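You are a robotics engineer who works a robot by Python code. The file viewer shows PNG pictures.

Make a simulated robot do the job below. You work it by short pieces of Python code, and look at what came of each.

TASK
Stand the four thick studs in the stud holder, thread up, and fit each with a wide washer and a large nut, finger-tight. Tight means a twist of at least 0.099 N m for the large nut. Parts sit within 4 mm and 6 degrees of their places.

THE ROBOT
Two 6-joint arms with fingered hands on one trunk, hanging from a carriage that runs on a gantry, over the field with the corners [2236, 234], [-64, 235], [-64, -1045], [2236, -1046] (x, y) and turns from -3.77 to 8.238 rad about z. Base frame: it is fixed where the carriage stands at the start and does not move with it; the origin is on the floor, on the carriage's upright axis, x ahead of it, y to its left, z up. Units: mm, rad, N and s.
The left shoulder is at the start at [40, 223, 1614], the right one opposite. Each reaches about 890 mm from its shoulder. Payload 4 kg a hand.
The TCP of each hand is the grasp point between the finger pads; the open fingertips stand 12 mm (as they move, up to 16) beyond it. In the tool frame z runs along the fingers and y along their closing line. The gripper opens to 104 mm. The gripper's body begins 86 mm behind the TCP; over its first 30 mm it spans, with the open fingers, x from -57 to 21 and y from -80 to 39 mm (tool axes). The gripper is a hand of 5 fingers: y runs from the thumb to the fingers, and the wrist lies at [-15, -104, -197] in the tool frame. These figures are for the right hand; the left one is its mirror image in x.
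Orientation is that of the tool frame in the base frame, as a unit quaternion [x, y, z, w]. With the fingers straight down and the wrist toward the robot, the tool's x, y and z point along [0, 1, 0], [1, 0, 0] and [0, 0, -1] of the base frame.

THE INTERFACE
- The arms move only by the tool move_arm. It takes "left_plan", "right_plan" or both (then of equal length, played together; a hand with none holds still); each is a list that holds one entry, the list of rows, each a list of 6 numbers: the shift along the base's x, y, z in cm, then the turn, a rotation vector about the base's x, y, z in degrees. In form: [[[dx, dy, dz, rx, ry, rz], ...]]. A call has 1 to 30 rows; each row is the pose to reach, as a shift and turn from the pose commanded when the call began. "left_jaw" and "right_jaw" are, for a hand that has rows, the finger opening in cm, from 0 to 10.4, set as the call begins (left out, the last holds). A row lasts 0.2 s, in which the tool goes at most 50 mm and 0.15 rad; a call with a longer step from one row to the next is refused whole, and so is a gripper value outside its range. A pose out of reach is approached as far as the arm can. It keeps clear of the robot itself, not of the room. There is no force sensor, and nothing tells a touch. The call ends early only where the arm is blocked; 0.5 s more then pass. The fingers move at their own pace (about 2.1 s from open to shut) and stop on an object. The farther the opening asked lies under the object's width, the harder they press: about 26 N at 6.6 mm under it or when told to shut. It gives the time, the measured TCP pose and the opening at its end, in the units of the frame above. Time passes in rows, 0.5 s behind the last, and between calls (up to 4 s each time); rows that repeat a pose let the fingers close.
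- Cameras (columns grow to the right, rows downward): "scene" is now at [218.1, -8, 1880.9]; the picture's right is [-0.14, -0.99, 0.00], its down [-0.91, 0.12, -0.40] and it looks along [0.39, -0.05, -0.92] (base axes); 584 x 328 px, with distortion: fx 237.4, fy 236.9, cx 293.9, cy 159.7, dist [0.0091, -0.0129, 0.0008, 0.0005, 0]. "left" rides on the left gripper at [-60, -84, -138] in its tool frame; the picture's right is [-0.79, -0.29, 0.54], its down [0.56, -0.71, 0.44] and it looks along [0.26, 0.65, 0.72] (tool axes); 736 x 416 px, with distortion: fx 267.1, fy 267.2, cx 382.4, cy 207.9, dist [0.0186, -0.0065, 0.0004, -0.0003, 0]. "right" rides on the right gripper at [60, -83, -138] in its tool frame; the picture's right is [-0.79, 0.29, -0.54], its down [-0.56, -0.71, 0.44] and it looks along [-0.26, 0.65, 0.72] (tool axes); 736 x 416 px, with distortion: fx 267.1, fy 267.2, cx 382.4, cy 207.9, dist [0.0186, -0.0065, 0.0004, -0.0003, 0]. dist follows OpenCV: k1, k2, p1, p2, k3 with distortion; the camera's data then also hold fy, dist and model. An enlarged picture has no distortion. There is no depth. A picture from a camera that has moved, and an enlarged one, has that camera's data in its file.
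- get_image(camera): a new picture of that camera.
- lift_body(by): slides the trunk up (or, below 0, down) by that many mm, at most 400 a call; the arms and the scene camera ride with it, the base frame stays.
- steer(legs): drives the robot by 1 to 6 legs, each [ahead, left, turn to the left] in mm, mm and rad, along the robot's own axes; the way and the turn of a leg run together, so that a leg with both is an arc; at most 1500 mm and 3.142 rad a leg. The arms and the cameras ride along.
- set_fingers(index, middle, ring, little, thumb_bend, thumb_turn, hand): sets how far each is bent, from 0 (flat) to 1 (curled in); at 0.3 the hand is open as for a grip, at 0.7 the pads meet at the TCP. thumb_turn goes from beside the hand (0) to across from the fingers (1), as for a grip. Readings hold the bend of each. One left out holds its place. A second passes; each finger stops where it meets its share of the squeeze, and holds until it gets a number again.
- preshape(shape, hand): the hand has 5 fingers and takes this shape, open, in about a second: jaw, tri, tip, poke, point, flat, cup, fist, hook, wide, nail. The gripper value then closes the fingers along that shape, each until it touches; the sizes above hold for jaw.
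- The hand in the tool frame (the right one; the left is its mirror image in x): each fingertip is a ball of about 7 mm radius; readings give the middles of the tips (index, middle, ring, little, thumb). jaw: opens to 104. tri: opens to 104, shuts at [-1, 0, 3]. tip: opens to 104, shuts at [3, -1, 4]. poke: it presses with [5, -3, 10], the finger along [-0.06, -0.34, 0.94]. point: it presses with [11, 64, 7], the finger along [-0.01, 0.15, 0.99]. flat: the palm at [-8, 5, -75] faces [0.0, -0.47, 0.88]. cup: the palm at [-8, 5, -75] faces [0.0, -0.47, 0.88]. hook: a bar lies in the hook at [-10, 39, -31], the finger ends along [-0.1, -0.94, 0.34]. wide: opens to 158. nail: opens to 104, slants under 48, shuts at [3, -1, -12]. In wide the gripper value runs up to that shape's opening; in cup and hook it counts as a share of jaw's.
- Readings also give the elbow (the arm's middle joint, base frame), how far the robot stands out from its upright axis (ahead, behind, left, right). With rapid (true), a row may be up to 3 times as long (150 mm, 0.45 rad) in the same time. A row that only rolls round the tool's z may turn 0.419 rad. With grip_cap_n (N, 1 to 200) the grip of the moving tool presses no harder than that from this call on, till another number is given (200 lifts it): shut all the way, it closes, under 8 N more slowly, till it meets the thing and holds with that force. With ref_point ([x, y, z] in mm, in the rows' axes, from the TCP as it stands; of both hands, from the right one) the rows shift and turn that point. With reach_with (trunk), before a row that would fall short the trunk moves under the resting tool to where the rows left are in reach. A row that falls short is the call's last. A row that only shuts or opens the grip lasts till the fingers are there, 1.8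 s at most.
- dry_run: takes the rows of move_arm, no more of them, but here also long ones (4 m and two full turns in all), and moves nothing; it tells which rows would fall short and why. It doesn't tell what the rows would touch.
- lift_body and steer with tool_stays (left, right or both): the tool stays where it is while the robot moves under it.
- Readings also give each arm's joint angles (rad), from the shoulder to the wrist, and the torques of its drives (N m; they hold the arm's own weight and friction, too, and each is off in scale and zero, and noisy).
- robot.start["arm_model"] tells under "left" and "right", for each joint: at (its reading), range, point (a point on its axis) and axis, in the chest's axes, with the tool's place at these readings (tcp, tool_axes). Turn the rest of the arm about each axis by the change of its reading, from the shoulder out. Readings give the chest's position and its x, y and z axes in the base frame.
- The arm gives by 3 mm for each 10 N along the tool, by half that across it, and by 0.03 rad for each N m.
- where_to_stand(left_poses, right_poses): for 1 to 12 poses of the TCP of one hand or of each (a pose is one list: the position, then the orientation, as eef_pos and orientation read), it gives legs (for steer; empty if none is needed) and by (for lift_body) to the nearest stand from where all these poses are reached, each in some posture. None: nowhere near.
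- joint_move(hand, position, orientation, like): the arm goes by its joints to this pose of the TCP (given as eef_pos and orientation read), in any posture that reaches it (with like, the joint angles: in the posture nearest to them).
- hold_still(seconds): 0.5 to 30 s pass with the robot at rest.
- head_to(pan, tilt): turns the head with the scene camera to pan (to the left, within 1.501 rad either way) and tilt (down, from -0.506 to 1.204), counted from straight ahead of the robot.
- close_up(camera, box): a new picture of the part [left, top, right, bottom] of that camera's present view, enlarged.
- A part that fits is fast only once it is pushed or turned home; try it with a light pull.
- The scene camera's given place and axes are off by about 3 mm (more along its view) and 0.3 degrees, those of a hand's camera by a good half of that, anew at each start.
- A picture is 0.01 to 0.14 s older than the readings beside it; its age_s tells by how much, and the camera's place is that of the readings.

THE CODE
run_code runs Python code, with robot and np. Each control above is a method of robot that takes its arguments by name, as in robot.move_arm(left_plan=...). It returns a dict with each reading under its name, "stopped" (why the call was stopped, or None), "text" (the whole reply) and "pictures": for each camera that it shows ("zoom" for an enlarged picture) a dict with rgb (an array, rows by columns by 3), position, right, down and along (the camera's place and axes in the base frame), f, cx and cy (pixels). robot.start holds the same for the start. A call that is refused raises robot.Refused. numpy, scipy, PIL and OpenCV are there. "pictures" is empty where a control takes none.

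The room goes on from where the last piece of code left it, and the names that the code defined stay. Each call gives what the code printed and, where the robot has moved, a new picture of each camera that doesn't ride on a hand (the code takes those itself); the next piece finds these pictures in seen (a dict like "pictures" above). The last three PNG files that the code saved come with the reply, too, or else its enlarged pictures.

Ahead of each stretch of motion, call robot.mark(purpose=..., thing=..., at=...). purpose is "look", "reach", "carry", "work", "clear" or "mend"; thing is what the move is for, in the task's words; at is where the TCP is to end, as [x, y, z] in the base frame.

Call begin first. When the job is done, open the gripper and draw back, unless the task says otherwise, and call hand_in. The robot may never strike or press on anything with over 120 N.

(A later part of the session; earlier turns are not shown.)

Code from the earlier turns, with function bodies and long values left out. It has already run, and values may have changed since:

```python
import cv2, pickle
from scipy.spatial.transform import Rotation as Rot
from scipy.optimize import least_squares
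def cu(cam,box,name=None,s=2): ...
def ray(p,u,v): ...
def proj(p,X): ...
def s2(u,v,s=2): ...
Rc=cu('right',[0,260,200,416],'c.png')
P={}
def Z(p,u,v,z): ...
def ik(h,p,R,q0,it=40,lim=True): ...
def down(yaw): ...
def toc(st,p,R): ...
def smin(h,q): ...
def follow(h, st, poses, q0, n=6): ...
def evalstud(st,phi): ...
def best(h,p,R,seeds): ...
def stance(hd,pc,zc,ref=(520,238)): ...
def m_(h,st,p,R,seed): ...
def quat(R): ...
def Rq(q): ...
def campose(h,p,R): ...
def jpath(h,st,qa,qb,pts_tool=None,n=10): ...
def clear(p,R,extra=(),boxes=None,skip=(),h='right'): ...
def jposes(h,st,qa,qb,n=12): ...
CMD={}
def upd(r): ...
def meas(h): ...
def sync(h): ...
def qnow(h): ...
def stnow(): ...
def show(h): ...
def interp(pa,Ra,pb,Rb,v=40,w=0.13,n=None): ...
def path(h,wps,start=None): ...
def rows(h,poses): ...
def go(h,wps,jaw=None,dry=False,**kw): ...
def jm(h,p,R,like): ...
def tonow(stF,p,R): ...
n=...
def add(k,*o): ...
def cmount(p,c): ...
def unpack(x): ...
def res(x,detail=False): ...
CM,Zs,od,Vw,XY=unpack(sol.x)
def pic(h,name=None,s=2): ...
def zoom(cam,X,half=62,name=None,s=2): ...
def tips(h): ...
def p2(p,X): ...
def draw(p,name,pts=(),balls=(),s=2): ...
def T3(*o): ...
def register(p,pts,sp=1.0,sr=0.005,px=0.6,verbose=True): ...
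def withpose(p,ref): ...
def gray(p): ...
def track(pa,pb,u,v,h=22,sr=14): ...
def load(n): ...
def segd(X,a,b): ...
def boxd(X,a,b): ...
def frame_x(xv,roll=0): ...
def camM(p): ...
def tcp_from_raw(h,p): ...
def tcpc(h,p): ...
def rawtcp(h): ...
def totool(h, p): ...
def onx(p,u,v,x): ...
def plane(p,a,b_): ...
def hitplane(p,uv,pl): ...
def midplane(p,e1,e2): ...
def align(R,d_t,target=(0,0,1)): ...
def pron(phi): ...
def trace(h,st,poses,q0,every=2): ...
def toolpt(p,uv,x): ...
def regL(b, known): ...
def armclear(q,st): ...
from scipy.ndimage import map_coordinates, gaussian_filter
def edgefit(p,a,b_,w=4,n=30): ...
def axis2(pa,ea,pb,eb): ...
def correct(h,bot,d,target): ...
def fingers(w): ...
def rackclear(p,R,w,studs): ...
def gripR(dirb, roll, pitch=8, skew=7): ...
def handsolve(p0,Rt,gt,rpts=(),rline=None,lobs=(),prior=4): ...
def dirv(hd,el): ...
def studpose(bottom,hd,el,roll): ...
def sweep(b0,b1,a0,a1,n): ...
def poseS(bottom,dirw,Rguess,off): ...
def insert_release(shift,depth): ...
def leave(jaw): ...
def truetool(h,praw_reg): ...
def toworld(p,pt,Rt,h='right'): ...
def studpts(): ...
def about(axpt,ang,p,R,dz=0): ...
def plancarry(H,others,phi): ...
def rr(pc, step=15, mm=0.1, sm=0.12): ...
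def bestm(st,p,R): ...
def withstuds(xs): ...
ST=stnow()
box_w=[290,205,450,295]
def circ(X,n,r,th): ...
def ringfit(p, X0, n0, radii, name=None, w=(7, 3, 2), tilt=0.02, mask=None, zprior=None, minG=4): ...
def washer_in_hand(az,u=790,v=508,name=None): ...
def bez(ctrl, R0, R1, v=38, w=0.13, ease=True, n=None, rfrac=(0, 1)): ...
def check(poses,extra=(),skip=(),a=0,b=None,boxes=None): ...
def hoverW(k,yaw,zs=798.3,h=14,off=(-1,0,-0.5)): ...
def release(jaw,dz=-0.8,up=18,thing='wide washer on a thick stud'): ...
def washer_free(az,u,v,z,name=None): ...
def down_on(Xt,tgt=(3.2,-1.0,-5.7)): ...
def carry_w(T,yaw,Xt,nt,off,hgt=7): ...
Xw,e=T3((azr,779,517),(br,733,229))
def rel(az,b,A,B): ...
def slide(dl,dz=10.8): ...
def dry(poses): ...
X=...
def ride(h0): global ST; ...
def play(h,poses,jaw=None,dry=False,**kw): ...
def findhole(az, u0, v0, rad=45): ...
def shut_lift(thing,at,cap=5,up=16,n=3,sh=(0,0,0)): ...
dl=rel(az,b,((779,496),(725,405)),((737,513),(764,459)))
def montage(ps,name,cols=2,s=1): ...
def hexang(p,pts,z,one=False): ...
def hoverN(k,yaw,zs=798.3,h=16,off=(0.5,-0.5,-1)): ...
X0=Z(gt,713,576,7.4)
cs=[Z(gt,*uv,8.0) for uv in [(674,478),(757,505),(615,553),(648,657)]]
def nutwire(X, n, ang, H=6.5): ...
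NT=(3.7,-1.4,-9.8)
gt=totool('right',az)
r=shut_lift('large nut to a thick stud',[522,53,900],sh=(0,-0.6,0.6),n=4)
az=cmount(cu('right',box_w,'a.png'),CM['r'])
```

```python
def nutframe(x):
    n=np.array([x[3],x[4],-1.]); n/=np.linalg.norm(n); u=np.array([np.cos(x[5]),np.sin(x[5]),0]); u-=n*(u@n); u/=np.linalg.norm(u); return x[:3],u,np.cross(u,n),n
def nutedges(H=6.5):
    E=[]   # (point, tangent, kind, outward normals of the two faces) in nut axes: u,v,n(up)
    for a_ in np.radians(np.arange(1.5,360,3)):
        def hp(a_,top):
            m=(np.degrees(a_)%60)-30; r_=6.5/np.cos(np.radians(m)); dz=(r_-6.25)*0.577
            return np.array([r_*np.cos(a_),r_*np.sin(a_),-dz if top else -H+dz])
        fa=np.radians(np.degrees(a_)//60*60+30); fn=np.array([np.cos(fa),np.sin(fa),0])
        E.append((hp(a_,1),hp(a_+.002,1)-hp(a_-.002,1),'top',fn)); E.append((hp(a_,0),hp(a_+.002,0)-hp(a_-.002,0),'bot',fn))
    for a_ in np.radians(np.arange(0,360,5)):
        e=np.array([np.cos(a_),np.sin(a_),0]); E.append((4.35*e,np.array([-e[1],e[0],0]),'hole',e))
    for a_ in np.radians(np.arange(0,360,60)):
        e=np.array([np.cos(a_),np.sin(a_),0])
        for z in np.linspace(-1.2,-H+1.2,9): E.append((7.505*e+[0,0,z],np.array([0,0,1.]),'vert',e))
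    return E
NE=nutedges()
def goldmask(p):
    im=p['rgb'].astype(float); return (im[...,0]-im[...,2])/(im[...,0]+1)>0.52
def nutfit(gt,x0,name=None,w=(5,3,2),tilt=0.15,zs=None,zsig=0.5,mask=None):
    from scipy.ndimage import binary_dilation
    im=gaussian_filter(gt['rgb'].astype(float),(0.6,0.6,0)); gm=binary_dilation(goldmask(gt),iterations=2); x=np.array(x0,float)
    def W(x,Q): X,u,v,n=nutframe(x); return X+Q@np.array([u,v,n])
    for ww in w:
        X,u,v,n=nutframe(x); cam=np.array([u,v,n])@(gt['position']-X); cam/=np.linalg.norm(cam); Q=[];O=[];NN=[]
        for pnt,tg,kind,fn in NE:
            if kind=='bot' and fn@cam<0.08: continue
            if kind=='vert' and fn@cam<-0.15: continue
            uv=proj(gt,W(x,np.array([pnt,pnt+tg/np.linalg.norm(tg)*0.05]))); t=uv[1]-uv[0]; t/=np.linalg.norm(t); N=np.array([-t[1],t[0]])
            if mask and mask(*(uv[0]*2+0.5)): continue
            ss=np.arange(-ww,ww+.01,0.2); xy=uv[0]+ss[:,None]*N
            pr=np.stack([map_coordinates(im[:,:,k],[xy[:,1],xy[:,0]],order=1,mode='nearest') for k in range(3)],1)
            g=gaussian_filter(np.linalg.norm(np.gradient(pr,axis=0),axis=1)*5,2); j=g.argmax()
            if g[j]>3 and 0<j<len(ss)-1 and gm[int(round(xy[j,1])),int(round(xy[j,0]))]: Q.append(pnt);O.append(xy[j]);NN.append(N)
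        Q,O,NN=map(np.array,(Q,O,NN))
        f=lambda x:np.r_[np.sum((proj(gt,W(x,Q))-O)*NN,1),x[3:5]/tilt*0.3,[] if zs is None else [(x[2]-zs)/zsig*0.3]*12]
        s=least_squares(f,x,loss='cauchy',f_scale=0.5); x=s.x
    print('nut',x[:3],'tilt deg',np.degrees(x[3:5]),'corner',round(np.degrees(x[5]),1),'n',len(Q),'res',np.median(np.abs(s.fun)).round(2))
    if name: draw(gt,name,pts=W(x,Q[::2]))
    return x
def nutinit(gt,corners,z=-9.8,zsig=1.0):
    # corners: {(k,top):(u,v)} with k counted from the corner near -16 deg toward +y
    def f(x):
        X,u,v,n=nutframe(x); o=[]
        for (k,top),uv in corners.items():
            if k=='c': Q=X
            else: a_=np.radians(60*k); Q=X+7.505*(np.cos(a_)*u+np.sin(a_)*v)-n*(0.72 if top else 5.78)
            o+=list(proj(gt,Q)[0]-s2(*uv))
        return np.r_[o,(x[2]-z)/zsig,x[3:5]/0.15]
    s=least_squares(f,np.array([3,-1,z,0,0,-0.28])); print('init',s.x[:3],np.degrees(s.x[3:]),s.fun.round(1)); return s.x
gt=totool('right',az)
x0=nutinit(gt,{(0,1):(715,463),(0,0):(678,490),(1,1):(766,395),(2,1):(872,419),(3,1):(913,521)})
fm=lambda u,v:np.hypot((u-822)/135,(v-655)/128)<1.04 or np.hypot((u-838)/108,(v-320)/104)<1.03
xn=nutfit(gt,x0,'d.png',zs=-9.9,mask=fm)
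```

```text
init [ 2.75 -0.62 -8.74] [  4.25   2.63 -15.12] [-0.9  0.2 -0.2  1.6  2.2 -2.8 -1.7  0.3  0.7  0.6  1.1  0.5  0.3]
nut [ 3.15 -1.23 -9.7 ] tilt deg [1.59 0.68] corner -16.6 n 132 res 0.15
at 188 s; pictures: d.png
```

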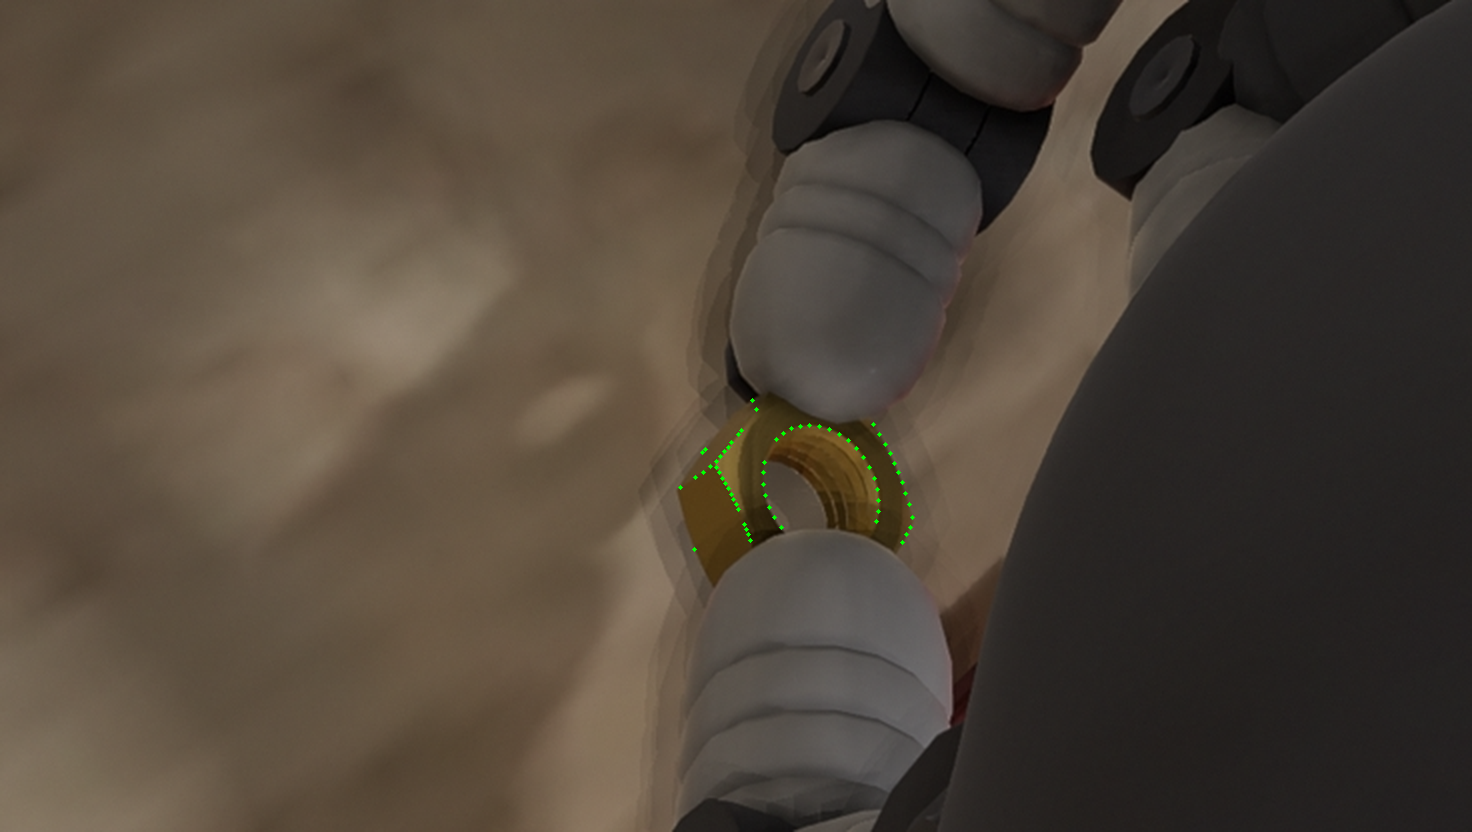

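```python
def yawof(R): return np.degrees(np.arctan2(R[1,1],R[0,1]))
def bezy(ctrl,R0,y0,R1,y1,v=38,w=0.143,rfrac=(0,1)):
    # like bez, but the yaw runs from y0 to y1 whichever way round that is
    A=abs(np.radians(y1-y0))/(rfrac[1]-rfrac[0]); C=np.array(ctrl,float)
    n0=len(bez(ctrl,R0,R0,v=v)); n=max(n0,int(np.ceil(A/w+1.1)))
    ps=bez(ctrl,R0,R0,n=n); st=np.ones(n); st[0]=0.5; st[-1]=0.4; ss=np.clip((np.cumsum(st)/st.sum()-rfrac[0])/(rfrac[1]-rfrac[0]),0,1)
    T0=down(y0).T@R0; T1=down(y1).T@R1; rv=Rot.from_matrix(T0.T@T1).as_rotvec()
    return [(p,down(y0+(y1-y0)*s)@T0@Rot.from_rotvec(rv*s).as_matrix()) for (p,_),s in zip(ps,ss)]
h0=stnow(); r=upd(robot.lift_body(by=85)); ride(h0); print(ST); show('right'); show('left')
for k in('T1','T2','T3','T4'):
    x=rr(toc(ST,P[k]+[0,0,-8],np.eye(3))[0],step=4*2.5,mm=0.06,sm=0.1); print(k,x[1]+91.4,x[2]+91.4,x[3])
def nutpose(T,yaw,xn,gap,off=(0,0,0)):
    X,u,v,n=nutframe(xn); R=align(down(yaw),n); return P[T]+[0,0,gap]-R@(X-6.5*n)-np.array(off),R
pf,Rf=nutpose('T1',208,xn,4.5,(1.5,0,-1.5)); p0,R0=CMD['right']
poses=bezy([p0,p0+[-10,-60,25],pf+[25,90,25],pf+[3,10,28],pf+[0,0,22],pf+[0,0,3]],R0,26,Rf,208)+[(pf,Rf)]
t=check(poses,[((3,-1,-6),8)],a=1,b=-3); print(dry(poses)[:200])
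```

```text
(206.1, -212.4, 1482.9, np.float64(91.37524719635515))
t=189.6 right p=[618.4 320.8 894.9] w=7.5 q=[ 0.29  0.12  1.01 -0.53 -1.06  1.33] err=[ 1.13  1.61 -0.7 ] rot=[0.22 0.13 0.24]
t=189.6 left p=[ 243.    64.8 1076.5] w=103.9 q=[-0.49 -0.16  2.03  1.65 -1.3  -1.67] err=[-0.1 -0.2 -4.6] rot=[-0.2   0.33 -0.08]
T1 -48.599999999999994 221.4 1.3
T2 -48.599999999999994 221.4 1.5
T3 -48.599999999999994 231.4 2.0
T4 -58.599999999999994 231.4 2.7
25 rows; margin,smin,step (0.19, np.float64(0.345), np.float64(0.16)) clear (17.5, 'stud522', (np.float64(3.0), np.float64(-1.0), np.float64(-6.0)))
right hand would fall short: row 24, 25 (row 24: joint 5 at its end (1 is at the shoulder); short by 0.0 mm and 1.693 rad; another posture of the arm reaches the last pose; with reach_with the robot l
at 190 s; pictures: scene
```

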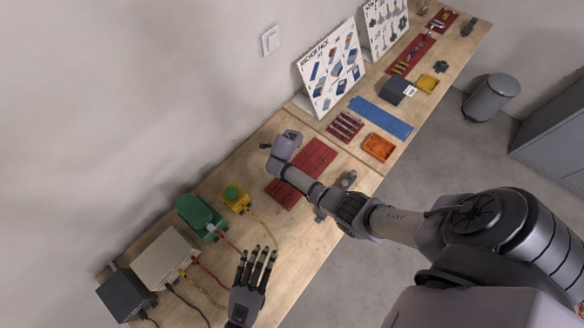

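```python
def rows(h,poses):
    p0,R0=CMD[h]; out=[]; prev=np.zeros(3)
    for p,R in poses:
        rv=Rot.from_matrix(R@R0.T).as_rotvec(); a_=np.linalg.norm(rv)
        if a_>1e-6: rv=min([rv,rv*(1-2*np.pi/a_)],key=lambda c_:np.linalg.norm(c_-prev))
        prev=rv; out.append([*((p-p0)/10).round(4).tolist(),*np.degrees(rv).round(4).tolist()])
    return out
print(np.array(rows('right',poses))[-5:]); print(dry(poses)[:200])
st_=[nutpose('T1',y,xn,-3) for y in range(208,-33,-20)]
print(dry(poses[::3]+st_)[:300])
print(trace('right',ST,poses+st_,qnow('right'),0))
q=qnow('right')
for i,(p,R) in enumerate(poses+st_):
    q,ok=ik('right',*toc(ST,p,R),q)
    if i>=len(poses): print(round(yawof(R)),q,round(smin('right',q),2))
```

```text
[[ -9.22 -24.44   3.19   0.22   2.22 162.91]
 [ -9.62 -25.62   2.86   0.08   2.43 170.86]
 [ -9.87 -26.42   1.95  -0.1    2.65 178.8 ]
 [ -9.88 -26.46   1.43  -0.18   2.74 181.98]
 [ -9.88 -26.46   1.13  -0.18   2.74 181.98]]
every row is in reach
right fingertips at the last pose, as now bent (base frame): [[517.0, 46.0, 918.0], [518.0, 68.0, 962.0], [512.0, 84.0, 969.0], [507.0, 99.0, 973.0], [534.0, 63.0, 918.0]]
every row is in reach
right fingertips at the last pose, as now bent (base frame): [[534.0, 52.0, 909.0], [515.0, 42.0, 953.0], [504.0, 29.0, 960.0], [493.0, 17.0, 964.0], [511.0, 58.0, 909.0]]
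(0.1, np.float64(0.312), np.float64(0.45), array([-0.23, -0.15,  1.62, -0.71, -1.74,  2.16]))
-152 [-0.17  0.41  1.72  1.01 -1.81 -1.9 ] 0.39
-172 [-0.28  0.52  1.78  1.15 -1.53 -1.62] 0.38
168 [-0.4   0.58  1.86  1.19 -1.23 -1.34] 0.36
148 [-0.52  0.59  1.93  1.1  -0.95 -1.03] 0.32
128 [-0.61  0.52  1.98  0.85 -0.76 -0.65] 0.31
108 [-0.66  0.38  1.99  0.48 -0.66 -0.22] 0.36
88 [-0.67  0.22  1.97  0.07 -0.64  0.22] 0.41
68 [-0.65  0.08  1.92 -0.32 -0.69  0.67] 0.33
48 [-0.6  -0.03  1.87 -0.6  -0.82  1.06] 0.32
28 [-0.53 -0.11  1.82 -0.77 -1.02  1.37] 0.36
8 [-0.44 -0.16  1.76 -0.84 -1.26  1.63] 0.41
-12 [-0.34 -0.17  1.69 -0.82 -1.5   1.89] 0.46
-32 [-0.23 -0.15  1.62 -0.71 -1.74  2.16] 0.5
at 190 s; pictures: scene
```

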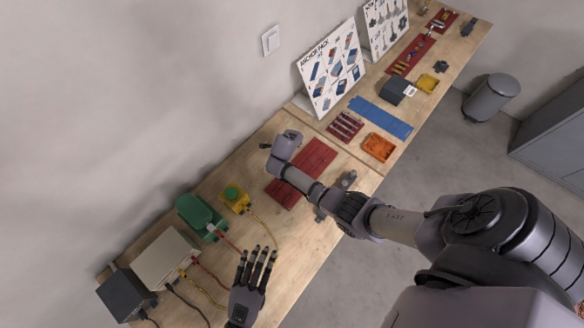

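```python
r=play('right',poses); print(r['right_fingertips'])
az=cmount(cu('right',box_w,'a.png'),CM['r']); b=zoom('left',P['T1']+[0,0,3],40,'b.png'); c=zoom('scene',P['T1'],30,'c.png')
```

```text
t=195.0 right p=[518.7  56.1 904.9] w=7.4 q=[-0.17  0.42  1.74  1.02 -1.82 -1.88] err=[ 0.24  1.53 -2.04] rot=[-0.14 -0.07  0.15]
[[6.6, 8.2, -12.4], [-10.0, -2.5, -56.4], [-27.5, -4.9, -64.3], [-42.9, -7.9, -69.3], [0.8, -15.1, -13.5]]
at 195 s; pictures: scene, a.png, b.png, c.png
```

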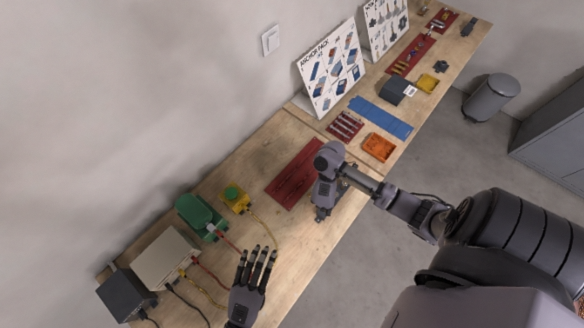

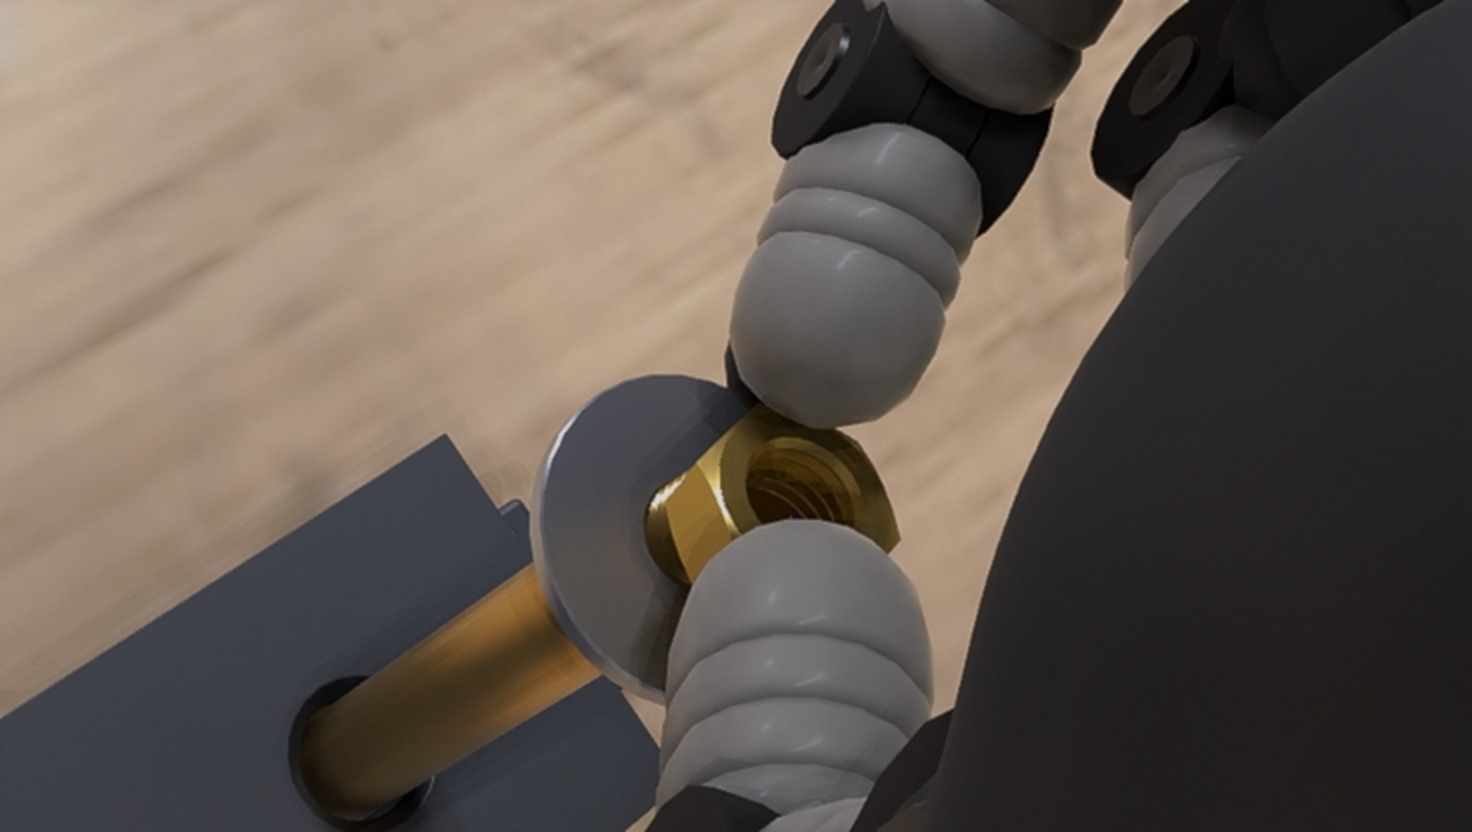

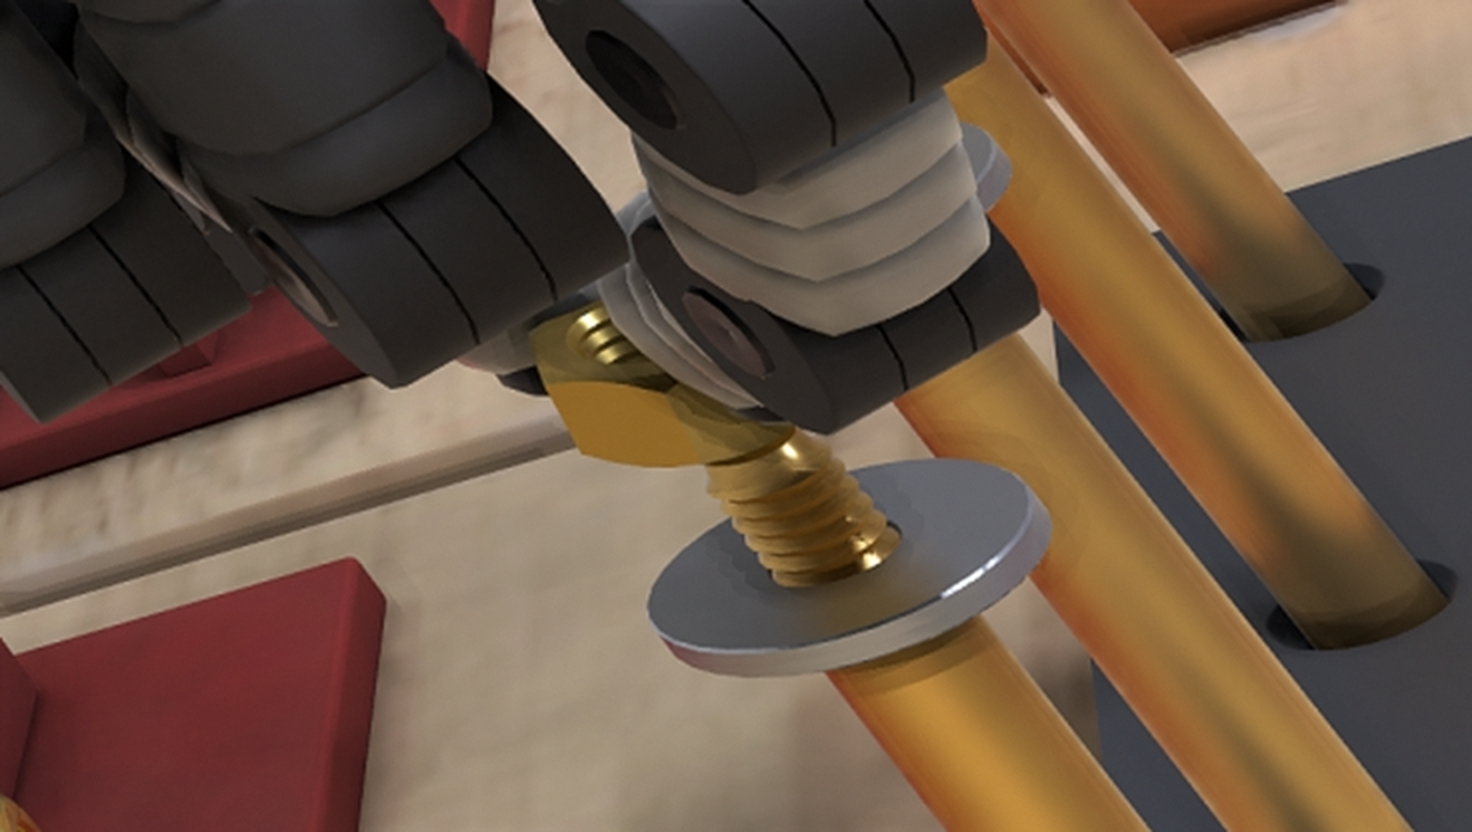

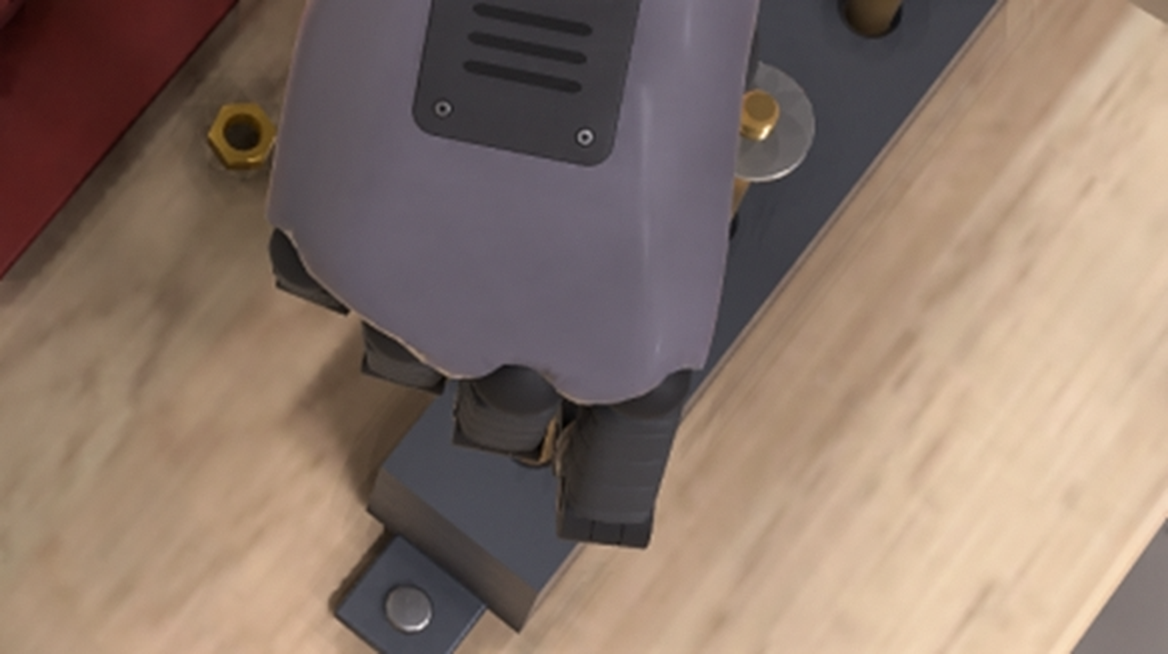

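```python
gt=totool('right',az)
fm=lambda u,v:np.hypot((u-800)/135,(v-645)/128)<1.04 or np.hypot((u-838)/108,(v-324)/104)<1.03
x0=nutinit(gt,{(0,1):(700,465),(0,0):(662,500),(1,1):(757,407),(2,1):(858,441),(3,1):(900,540),'c':(803,497)})
xn=nutfit(gt,x0,'d.png',zs=-9.9,mask=fm)
Rc=CMD['right'][1]; up=Rc.T@[0,0,1]
Xw,nw=ringfit(gt,Z(gt,697,530,7.5),up,(12,),'e.png',w=(9,4,2),tilt=0.01,mask=lambda u,v:u>655 and v>395 or u>715)
X,u,v,n=nutframe(xn); dl=Rc@(Xw+8*up-(X-6.5*n)); print('tip - nut bottom (world)',dl,'nut tilt world',np.degrees(Rc@n)[:2])
Xl,nl=ringfit(b,Z(b,835,553,896.3),[0,0,1],(12,),None,w=(9,4,2),tilt=0.01,mask=lambda u,v:(v<530 and 700<u<880) or (v>520+(1040-u)*0.36 ))
bb=dict(b); bb['position']=b['position']+0
wire=[Xl+Rc@(q-Xw) for q in nutwire(X,n,np.degrees(xn[5]))]
draw(b,'b.png',pts=wire[::2]+list(circ(Xl,nl,12,np.radians(np.arange(0,360,10)))))
```

```text
Traceback (most recent call last):
  File "code166", line 4, in <module>
    x0=nutinit(gt,{(0,1):(700,465),(0,0):(662,500),(1,1):(757,407),(2,1):(858,441),(3,1):(900,540),'c':(803,497)})
  File "code162", line 51, in nutinit
    s=least_squares(f,np.array([3,-1,z,0,0,-0.28])); print('init',s.x[:3],np.degrees(s.x[3:]),s.fun.round(1)); return s.x
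  File "code162", line 46, in f
    for (k,top),uv in corners.items():
        ^^^^^^^
ValueError: not enough values to unpack (expected 2, got 1)
at 195 s; pictures: none, as the robot has not moved
```

```python
x0=nutinit(gt,{(0,1):(700,465),(0,0):(662,500),(1,1):(757,407),(2,1):(858,441),(3,1):(900,540),('c',1):(803,497)})
xn=nutfit(gt,x0,'d.png',zs=-9.9,mask=fm)
Rc=CMD['right'][1]; up=Rc.T@[0,0,1]
Xw,nw=ringfit(gt,Z(gt,697,530,7.5),up,(12,),'e.png',w=(9,4,2),tilt=0.01,mask=lambda u,v:u>655 and v>395 or u>715)
X,u,v,n=nutframe(xn); dl=Rc@(Xw+8*up-(X-6.5*n)); print('tip - nut bottom (world)',dl,'nut tilt world',np.degrees(Rc@n)[:2])
Xl,nl=ringfit(b,Z(b,835,553,896.3),[0,0,1],(12,),None,w=(9,4,2),tilt=0.01,mask=lambda u,v:(v<530 and 700<u<880))
wire=[Xl+Rc@(q-Xw) for q in nutwire(X,n,np.degrees(xn[5]))]
draw(b,'b.png',pts=wire[::1]+list(circ(Xl,nl,12,np.radians(np.arange(0,360,10)))))
```

```text
init [ 3.49 -1.71 -8.59] [ 6.42  9.38 -9.05] [-1.2 -0.4  0.1  1.2  0.6 -2.2 -0.8  0.1  0.1  0.7  1.3  0.5  1.2  0.7  1.1]
nut [ 3.8  -1.92 -9.37] tilt deg [ 6.15 12.29] corner -7.3 n 100 res 0.21
ring [ 4.21 -0.76  5.18] [-0.05  0.   -1.  ] n 29 med res 0.34
tip - nut bottom (world) [-1.69 -2.39 -0.17] nut tilt world [-7.89 -9.21]
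ring [529.66  54.83 894.62] [ 0. -0.  1.] n 48 med res 0.14
at 195 s; pictures: d.png, e.png, b.png
```

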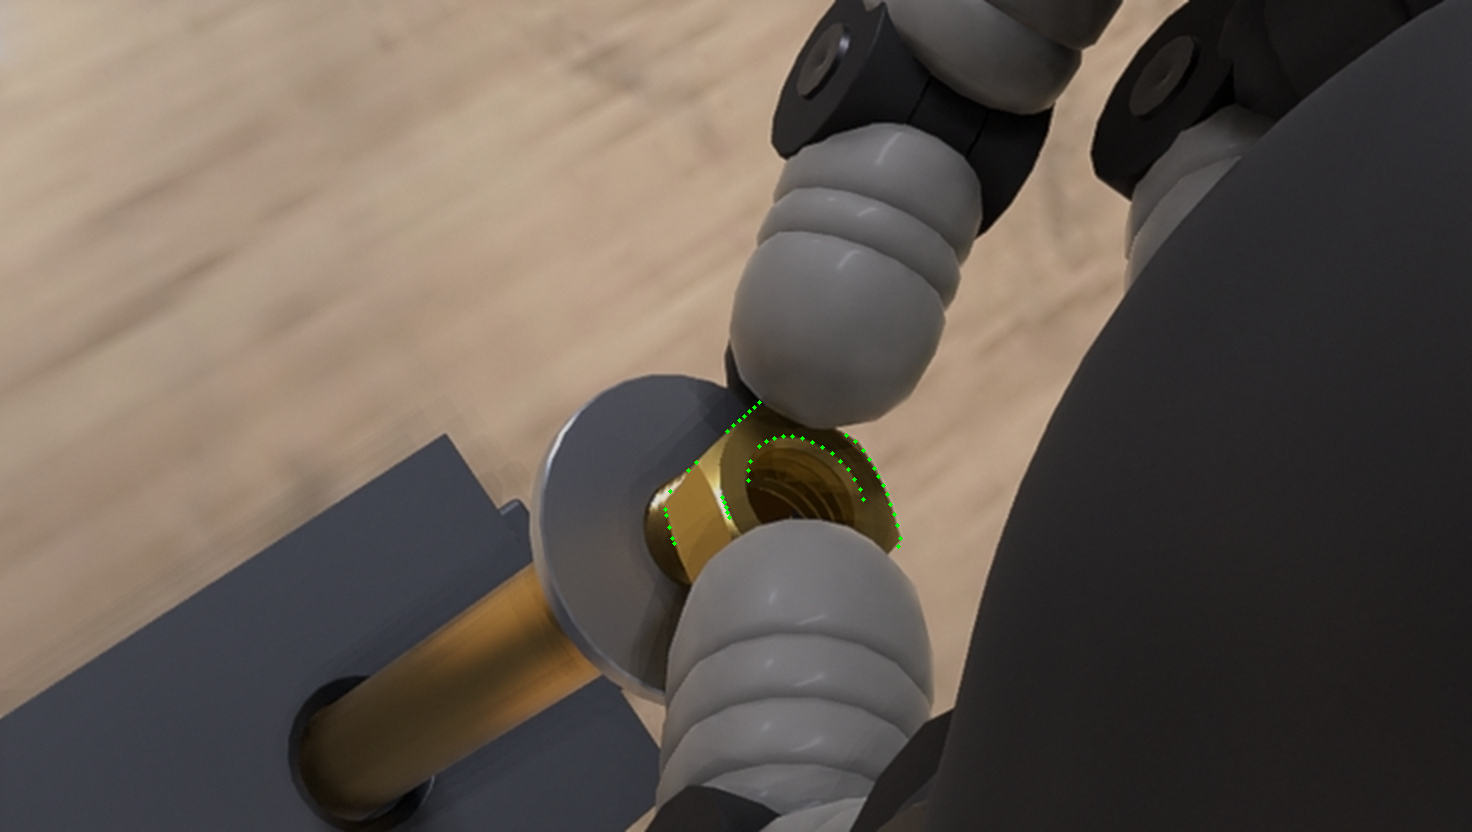

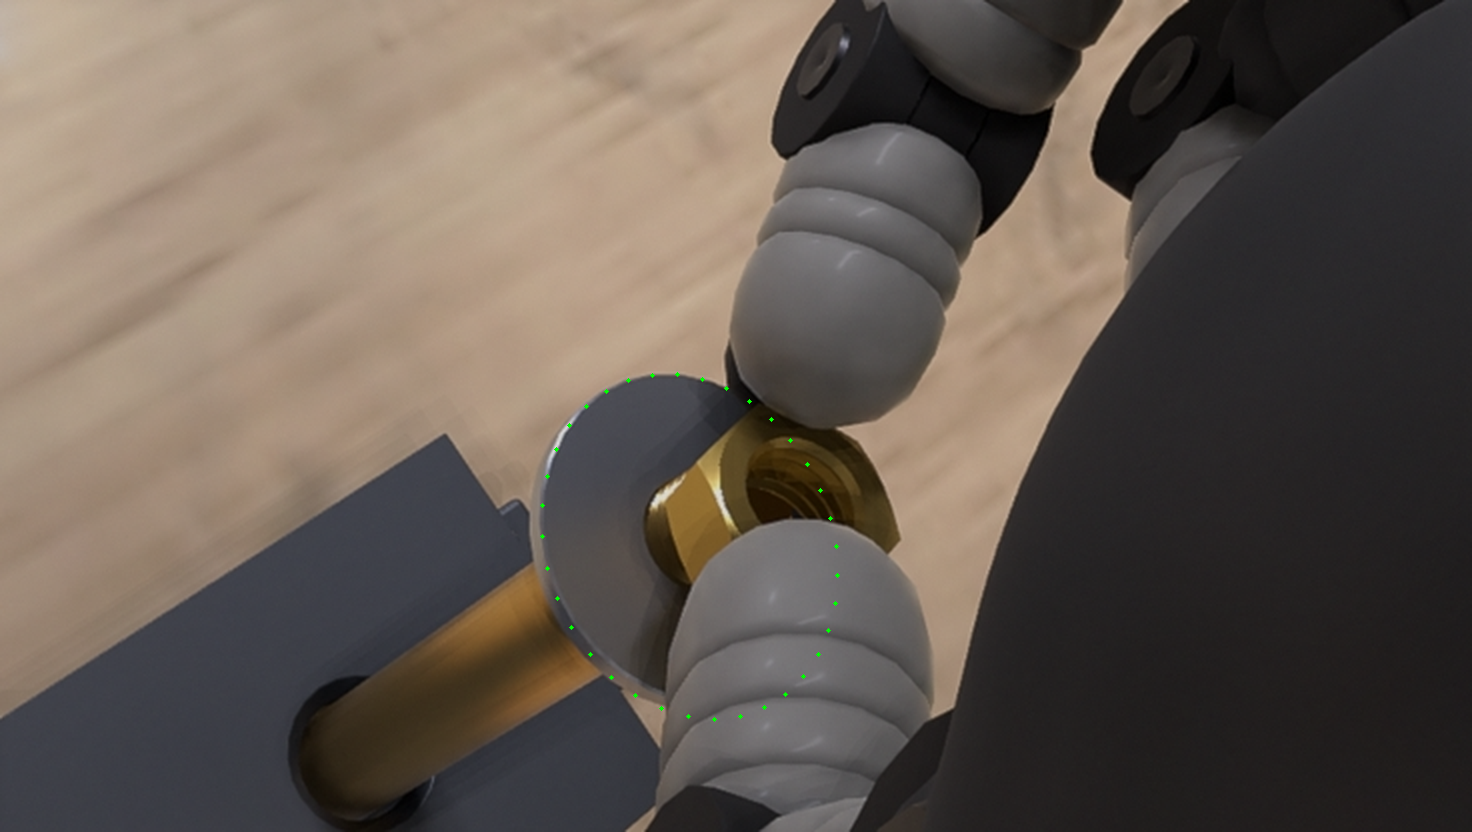

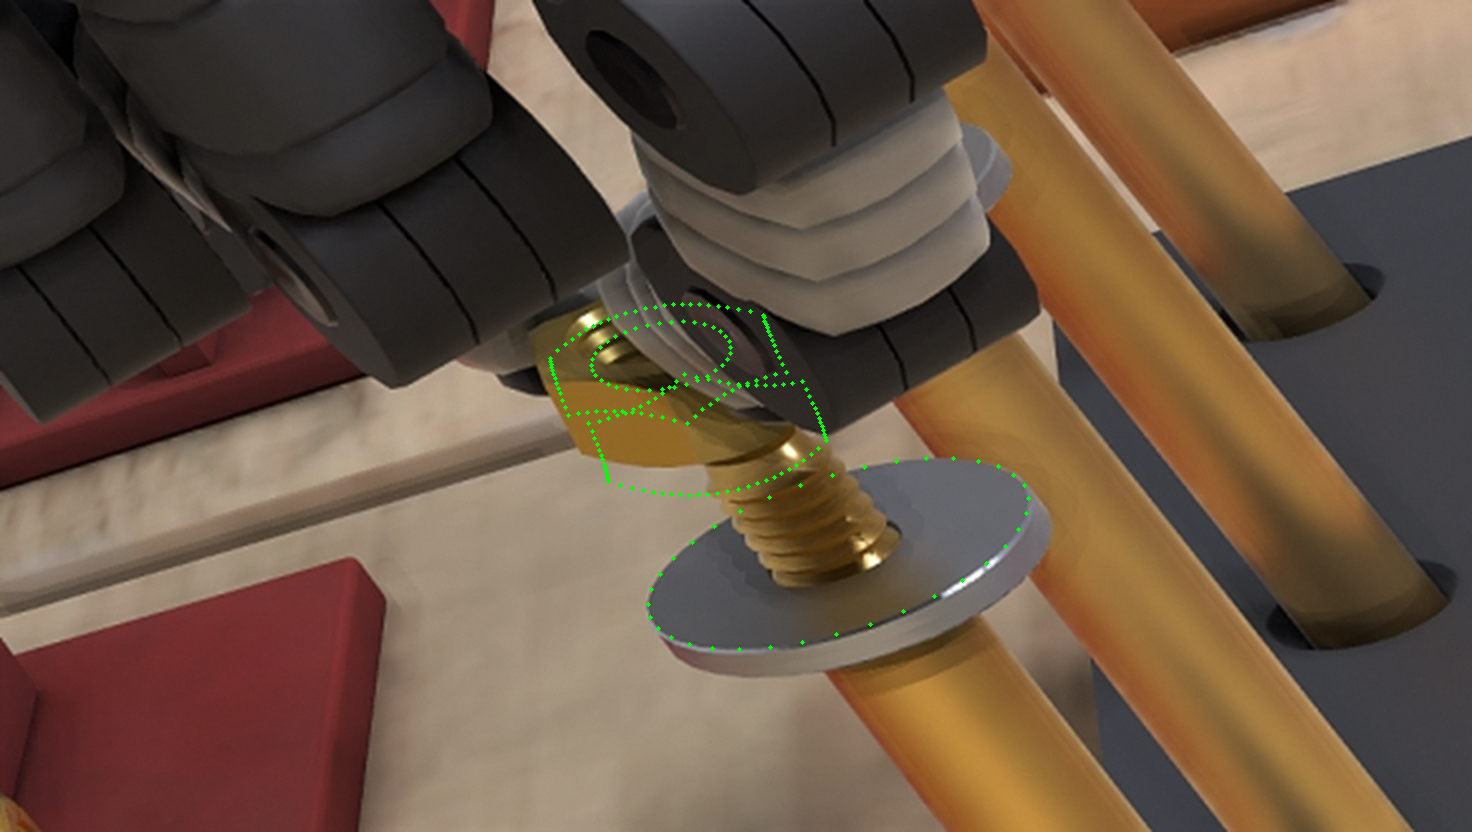

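```python
from scipy.ndimage import binary_dilation
def lefttool(b,off=(0,0,0)):
    p,R=CMD['right']; g=dict(b); g['position']=R.T@(b['position']-p-np.array(off))
    for k in('right','down','along'): g[k]=R.T@b[k]
    return g
def shifted(g,d):
    q=dict(g); q['position']=g['position']+d; return q
def edgeobs(g,Q,T,ww,mask=None,gold=None,minG=3,im=None):
    uv=proj(g,Q); t=proj(g,Q+T/np.linalg.norm(T,axis=1)[:,None]*0.05)-uv; t/=np.linalg.norm(t,axis=1)[:,None]; N=np.c_[-t[:,1],t[:,0]]
    ss=np.arange(-ww,ww+.01,0.2); xy=uv[:,None,:]+ss[None,:,None]*N[:,None,:]
    pr=np.stack([map_coordinates(im[:,:,k],[xy[...,1],xy[...,0]],order=1,mode='nearest') for k in range(3)],-1)
    gr=gaussian_filter(np.linalg.norm(np.gradient(pr,axis=1),axis=2)*5,(0,2)); j=gr.argmax(1); i=np.arange(len(Q)); O=xy[i,j]
    ok=(gr[i,j]>minG)&(j>0)&(j<len(ss)-1)&(O.min(1)>2)&(O[:,0]<im.shape[1]-3)&(O[:,1]<im.shape[0]-3)
    if mask: ok&=np.array([not mask(*(q*2+0.5)) for q in uv])
    if gold is not None: ok&=gold[np.clip(O[:,1].round().astype(int),0,im.shape[0]-1),np.clip(O[:,0].round().astype(int),0,im.shape[1]-1)]
    return ok,O,N
NQ=np.array([e[0] for e in NE]); NTg=np.array([e[1] for e in NE]); NK=np.array([e[2] for e in NE]); NF=np.array([e[3] for e in NE])
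TH=np.radians(np.arange(0,360,4)); WQ=np.c_[12*np.cos(TH),12*np.sin(TH),0*TH]; WT=np.c_[-np.sin(TH),np.cos(TH),0*TH]
def inpoly(poly):
    c_=np.array(poly,np.float32); return lambda u,v:cv2.pointPolygonTest(c_,(float(u),float(v)),False)>=0
def hull(g,Q,grow=0):
    h=cv2.convexHull(p2(g,Q).astype(np.float32)); return lambda u,v:cv2.pointPolygonTest(h,(float(u),float(v)),True)>=-grow
def joint(gs,xn,Xw,dL,masks,w=(6,3,2),names=(None,None),tilt=0.2,zs=None):
    # gs: right and left picture in the tool frame; fits nut (6), washer centre (3), shift of the left camera (3)
    Rc=CMD['right'][1]; x=np.r_[xn,Xw,dL]; ims=[gaussian_filter(g['rgb'].astype(float),(0.6,0.6,0)) for g in gs]; gm=[binary_dilation(goldmask(g),iterations=3) for g in gs]
    def Wn(x,Q): X,u,v,n=nutframe(x); return X+Q@np.array([u,v,n])
    Ww=lambda x,Q:x[6:9]+Q@Rc
    G=lambda x,i:gs[i] if i==0 else shifted(gs[1],x[9:12])
    for ww in w:
        OB=[]
        for i in range(len(gs)):
            g=G(x,i); X,u,v,n=nutframe(x); B=np.array([u,v,n]); cam=B@(g['position']-X); cam/=np.linalg.norm(cam); fc=NF@cam
            vis=~(((NK=='bot')&(fc<0.08))|((NK=='vert')&(fc<-0.15)))
            ok,O,N=edgeobs(g,Wn(x,NQ),NTg@B,ww,masks[i],gm[i],im=ims[i]); ok&=vis; OB.append((i,Wn,NQ[ok],O[ok],N[ok]))
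            hn=hull(g,np.r_[Wn(x,NQ),Ww(x,WQ*0.36)],6); m=lambda u,v:hn(u,v) or (masks[i] and masks[i](u,v))
            ok,O,N=edgeobs(g,Ww(x,WQ),WT@Rc,ww,m,None,4,im=ims[i]); OB.append((i,Ww,WQ[ok],O[ok],N[ok]))
        def f(x):
            o=[np.sum((proj(G(x,i),Wf(x,Q))-O)*N,1) for i,Wf,Q,O,N in OB if len(Q)]
            return np.r_[np.concatenate(o),x[3:5]/tilt*0.3,np.repeat(x[9:12]/3*0.3,4),[] if zs is None else [(x[2]-zs)*0.3]*8]
        s=least_squares(f,x,loss='cauchy',f_scale=0.5); x=s.x
    for i,nm in enumerate(names[:len(gs)]):
        if nm: draw(G(x,i),nm,pts=np.concatenate([Wf(x,Q[::2]) for k,Wf,Q,O,N in OB if k==i and len(Q)]))
    X,u,v,n=nutframe(x); up=Rc.T@[0,0,1]; dl=Rc@(x[6:9]+8*up-(X-6.5*n))
    print('nut',x[:3],'tilt',np.degrees(x[3:5]).round(1),'corner',round(np.degrees(x[5]),1),'| washer',x[6:9],'dL',x[9:],'n',[len(o[2]) for o in OB],'res',np.median(np.abs(s.fun)).round(2))
    print('  world: tip - nut bottom',dl,' nut tilt',np.degrees(Rc@n)[:2].round(1))
    return x,dl
def anchor(gl,X,uv):
    # shift of the left camera that puts X on the pixel uv
    o,d=ray(gl,*s2(*uv)); e=X-o; return e-d*(e@d)
gl=lefttool(b); Xw0=Xw+2.2*(Xw-gt['position'])/np.linalg.norm(Xw-gt['position'])
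dL=anchor(gl,Xw0,(838,553)); print(dL)
ml=inpoly([(590,280),(640,345),(700,395),(790,425),(830,445),(1050,330),(1000,100),(600,100)])
x,dl=joint([gt,gl],xn,Xw0,dL,[fm,ml],names=('d.png','e.png'))
```

```text
[ 1.1  -0.26 -1.32]
nut [ 3.19 -0.91 -7.56] tilt [ 8.6 10.2] corner -7.4 | washer [3.2  1.47 8.36] dL [ 0.57  2.82 -0.7 ] n [124, 31, 117, 58] res 0.17
  world: tip - nut bottom [-2.63 -2.79 -1.52]  nut tilt [ -5.  -10.4]
at 195 s; pictures: d.png, e.png
```

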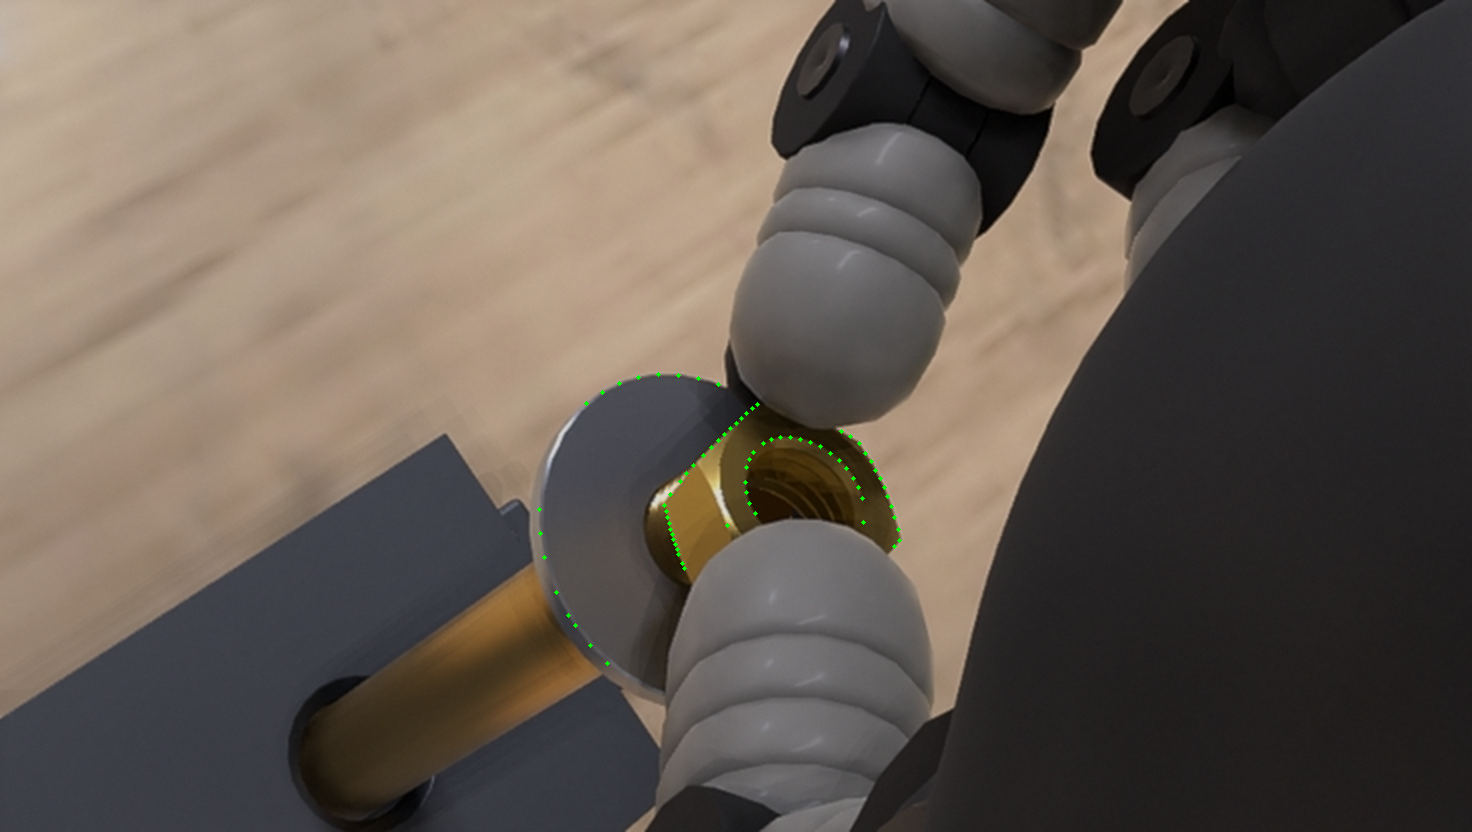

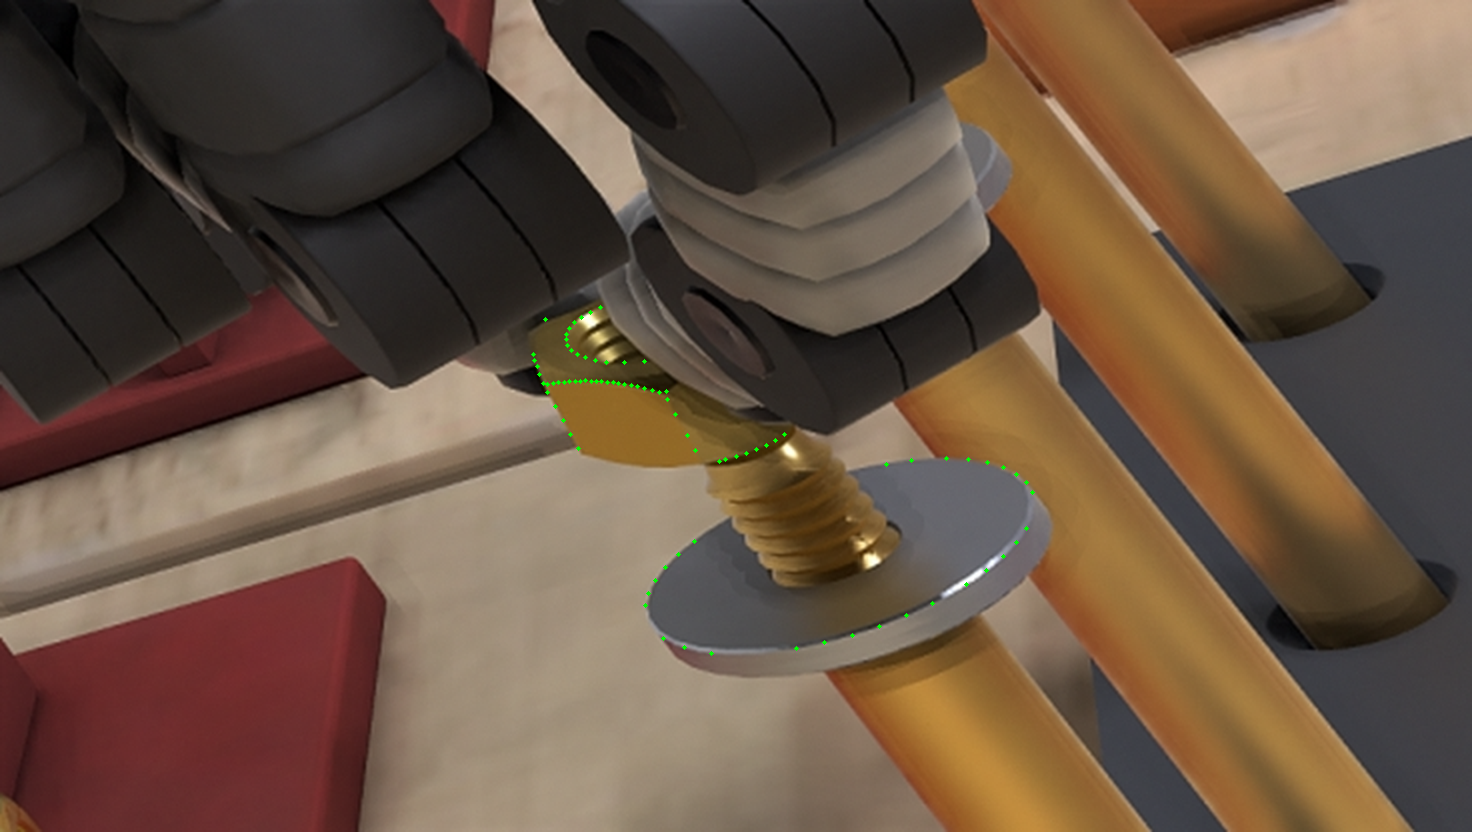

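```python
xn=x[:6]; X,u,v,n=nutframe(xn); NB=X-6.5*n
p0,R0=CMD['right']; tipc=p0+R0@NB+dl; print('tip in commanded coordinates',tipc, tipc-P['T1'])
def onaxis(tipc,yaw,n,NB,dz,f=1.0):
    nn=np.array([0,0,-1.])*(1-f)+n*f; R=align(down(yaw),nn); return tipc+[0,0,dz]-R@NB,R
q=qnow('right')
for y in range(208,-40,-12):
    q,ok=ik('right',*toc(ST,*onaxis(tipc,y,n,NB,-1)),q,lim=False); print(y,q,ok,round(smin('right',q),2))
```

```text
tip in commanded coordinates [518.68  50.8  906.69] [-3.82 -1.85  2.49]
208 [-0.06  0.41  1.56  1.12 -1.96 -1.87] True 0.36
196 [-0.13  0.49  1.6   1.26 -1.78 -1.71] True 0.37
184 [-0.21  0.56  1.65  1.37 -1.59 -1.58] True 0.37
172 [-0.3   0.62  1.7   1.45 -1.37 -1.45] True 0.37
160 [-0.4   0.67  1.76  1.5  -1.15 -1.33] True 0.36
148 [-0.5   0.7   1.82  1.5  -0.93 -1.19] True 0.3
136 [-0.59  0.69  1.88  1.42 -0.72 -1.01] True 0.24
124 [-0.67  0.64  1.94  1.24 -0.56 -0.77] True 0.21
112 [-0.72  0.54  1.97  0.94 -0.45 -0.47] True 0.22
100 [-0.74  0.41  1.97  0.58 -0.39 -0.14] True 0.25
88 [-0.75  0.27  1.94  0.18 -0.35  0.24] True 0.28
76 [-0.74  0.17  1.88 -0.27 -0.33  0.7 ] True 0.17
64 [-0.73  0.09  1.82 -0.67 -0.39  1.15] True 0.13
52 [-0.7   0.02  1.8  -0.88 -0.51  1.41] True 0.17
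40 [-0.67 -0.06  1.78 -0.99 -0.66  1.57] True 0.23
28 [-0.62 -0.13  1.76 -1.07 -0.82  1.7 ] True 0.28
16 [-0.55 -0.19  1.72 -1.11 -0.99  1.81] True 0.34
4 [-0.48 -0.22  1.68 -1.12 -1.16  1.92] True 0.39
-8 [-0.4  -0.24  1.63 -1.1  -1.34  2.03] True 0.43
-20 [-0.32 -0.24  1.58 -1.05 -1.52  2.15] True 0.47
-32 [-0.23 -0.23  1.52 -0.97 -1.69  2.28] True 0.49
at 195 s; pictures: none, as the robot has not moved
```

```python
robot.mark(purpose='work',thing='large nut onto the thick stud',at=[520,53,900])
pf,Rf=onaxis(tipc,200,n,NB,1.2)
Rm=interp(p0,R0,pf,Rf,n=2)[0][1]; pm=(p0+R0@NB+tipc+[0,0,1.2])/2+[0,0,0.8]-Rm@NB
r=play('right',[(pm,Rm),(pf,Rf)])
az=cmount(cu('right',box_w,'a.png'),CM['r']); b=zoom('left',P['T1']+[0,0,3],40,'b.png')
```

```text
t=195.9 right p=[517.2  52.4 904.6] w=7.1 q=[-0.09  0.46  1.58  1.22 -1.86 -1.76] err=[ 1.34  0.44 -2.11] rot=[-0.38 -0.14 -0.03]
at 196 s; pictures: scene, a.png, b.png
```

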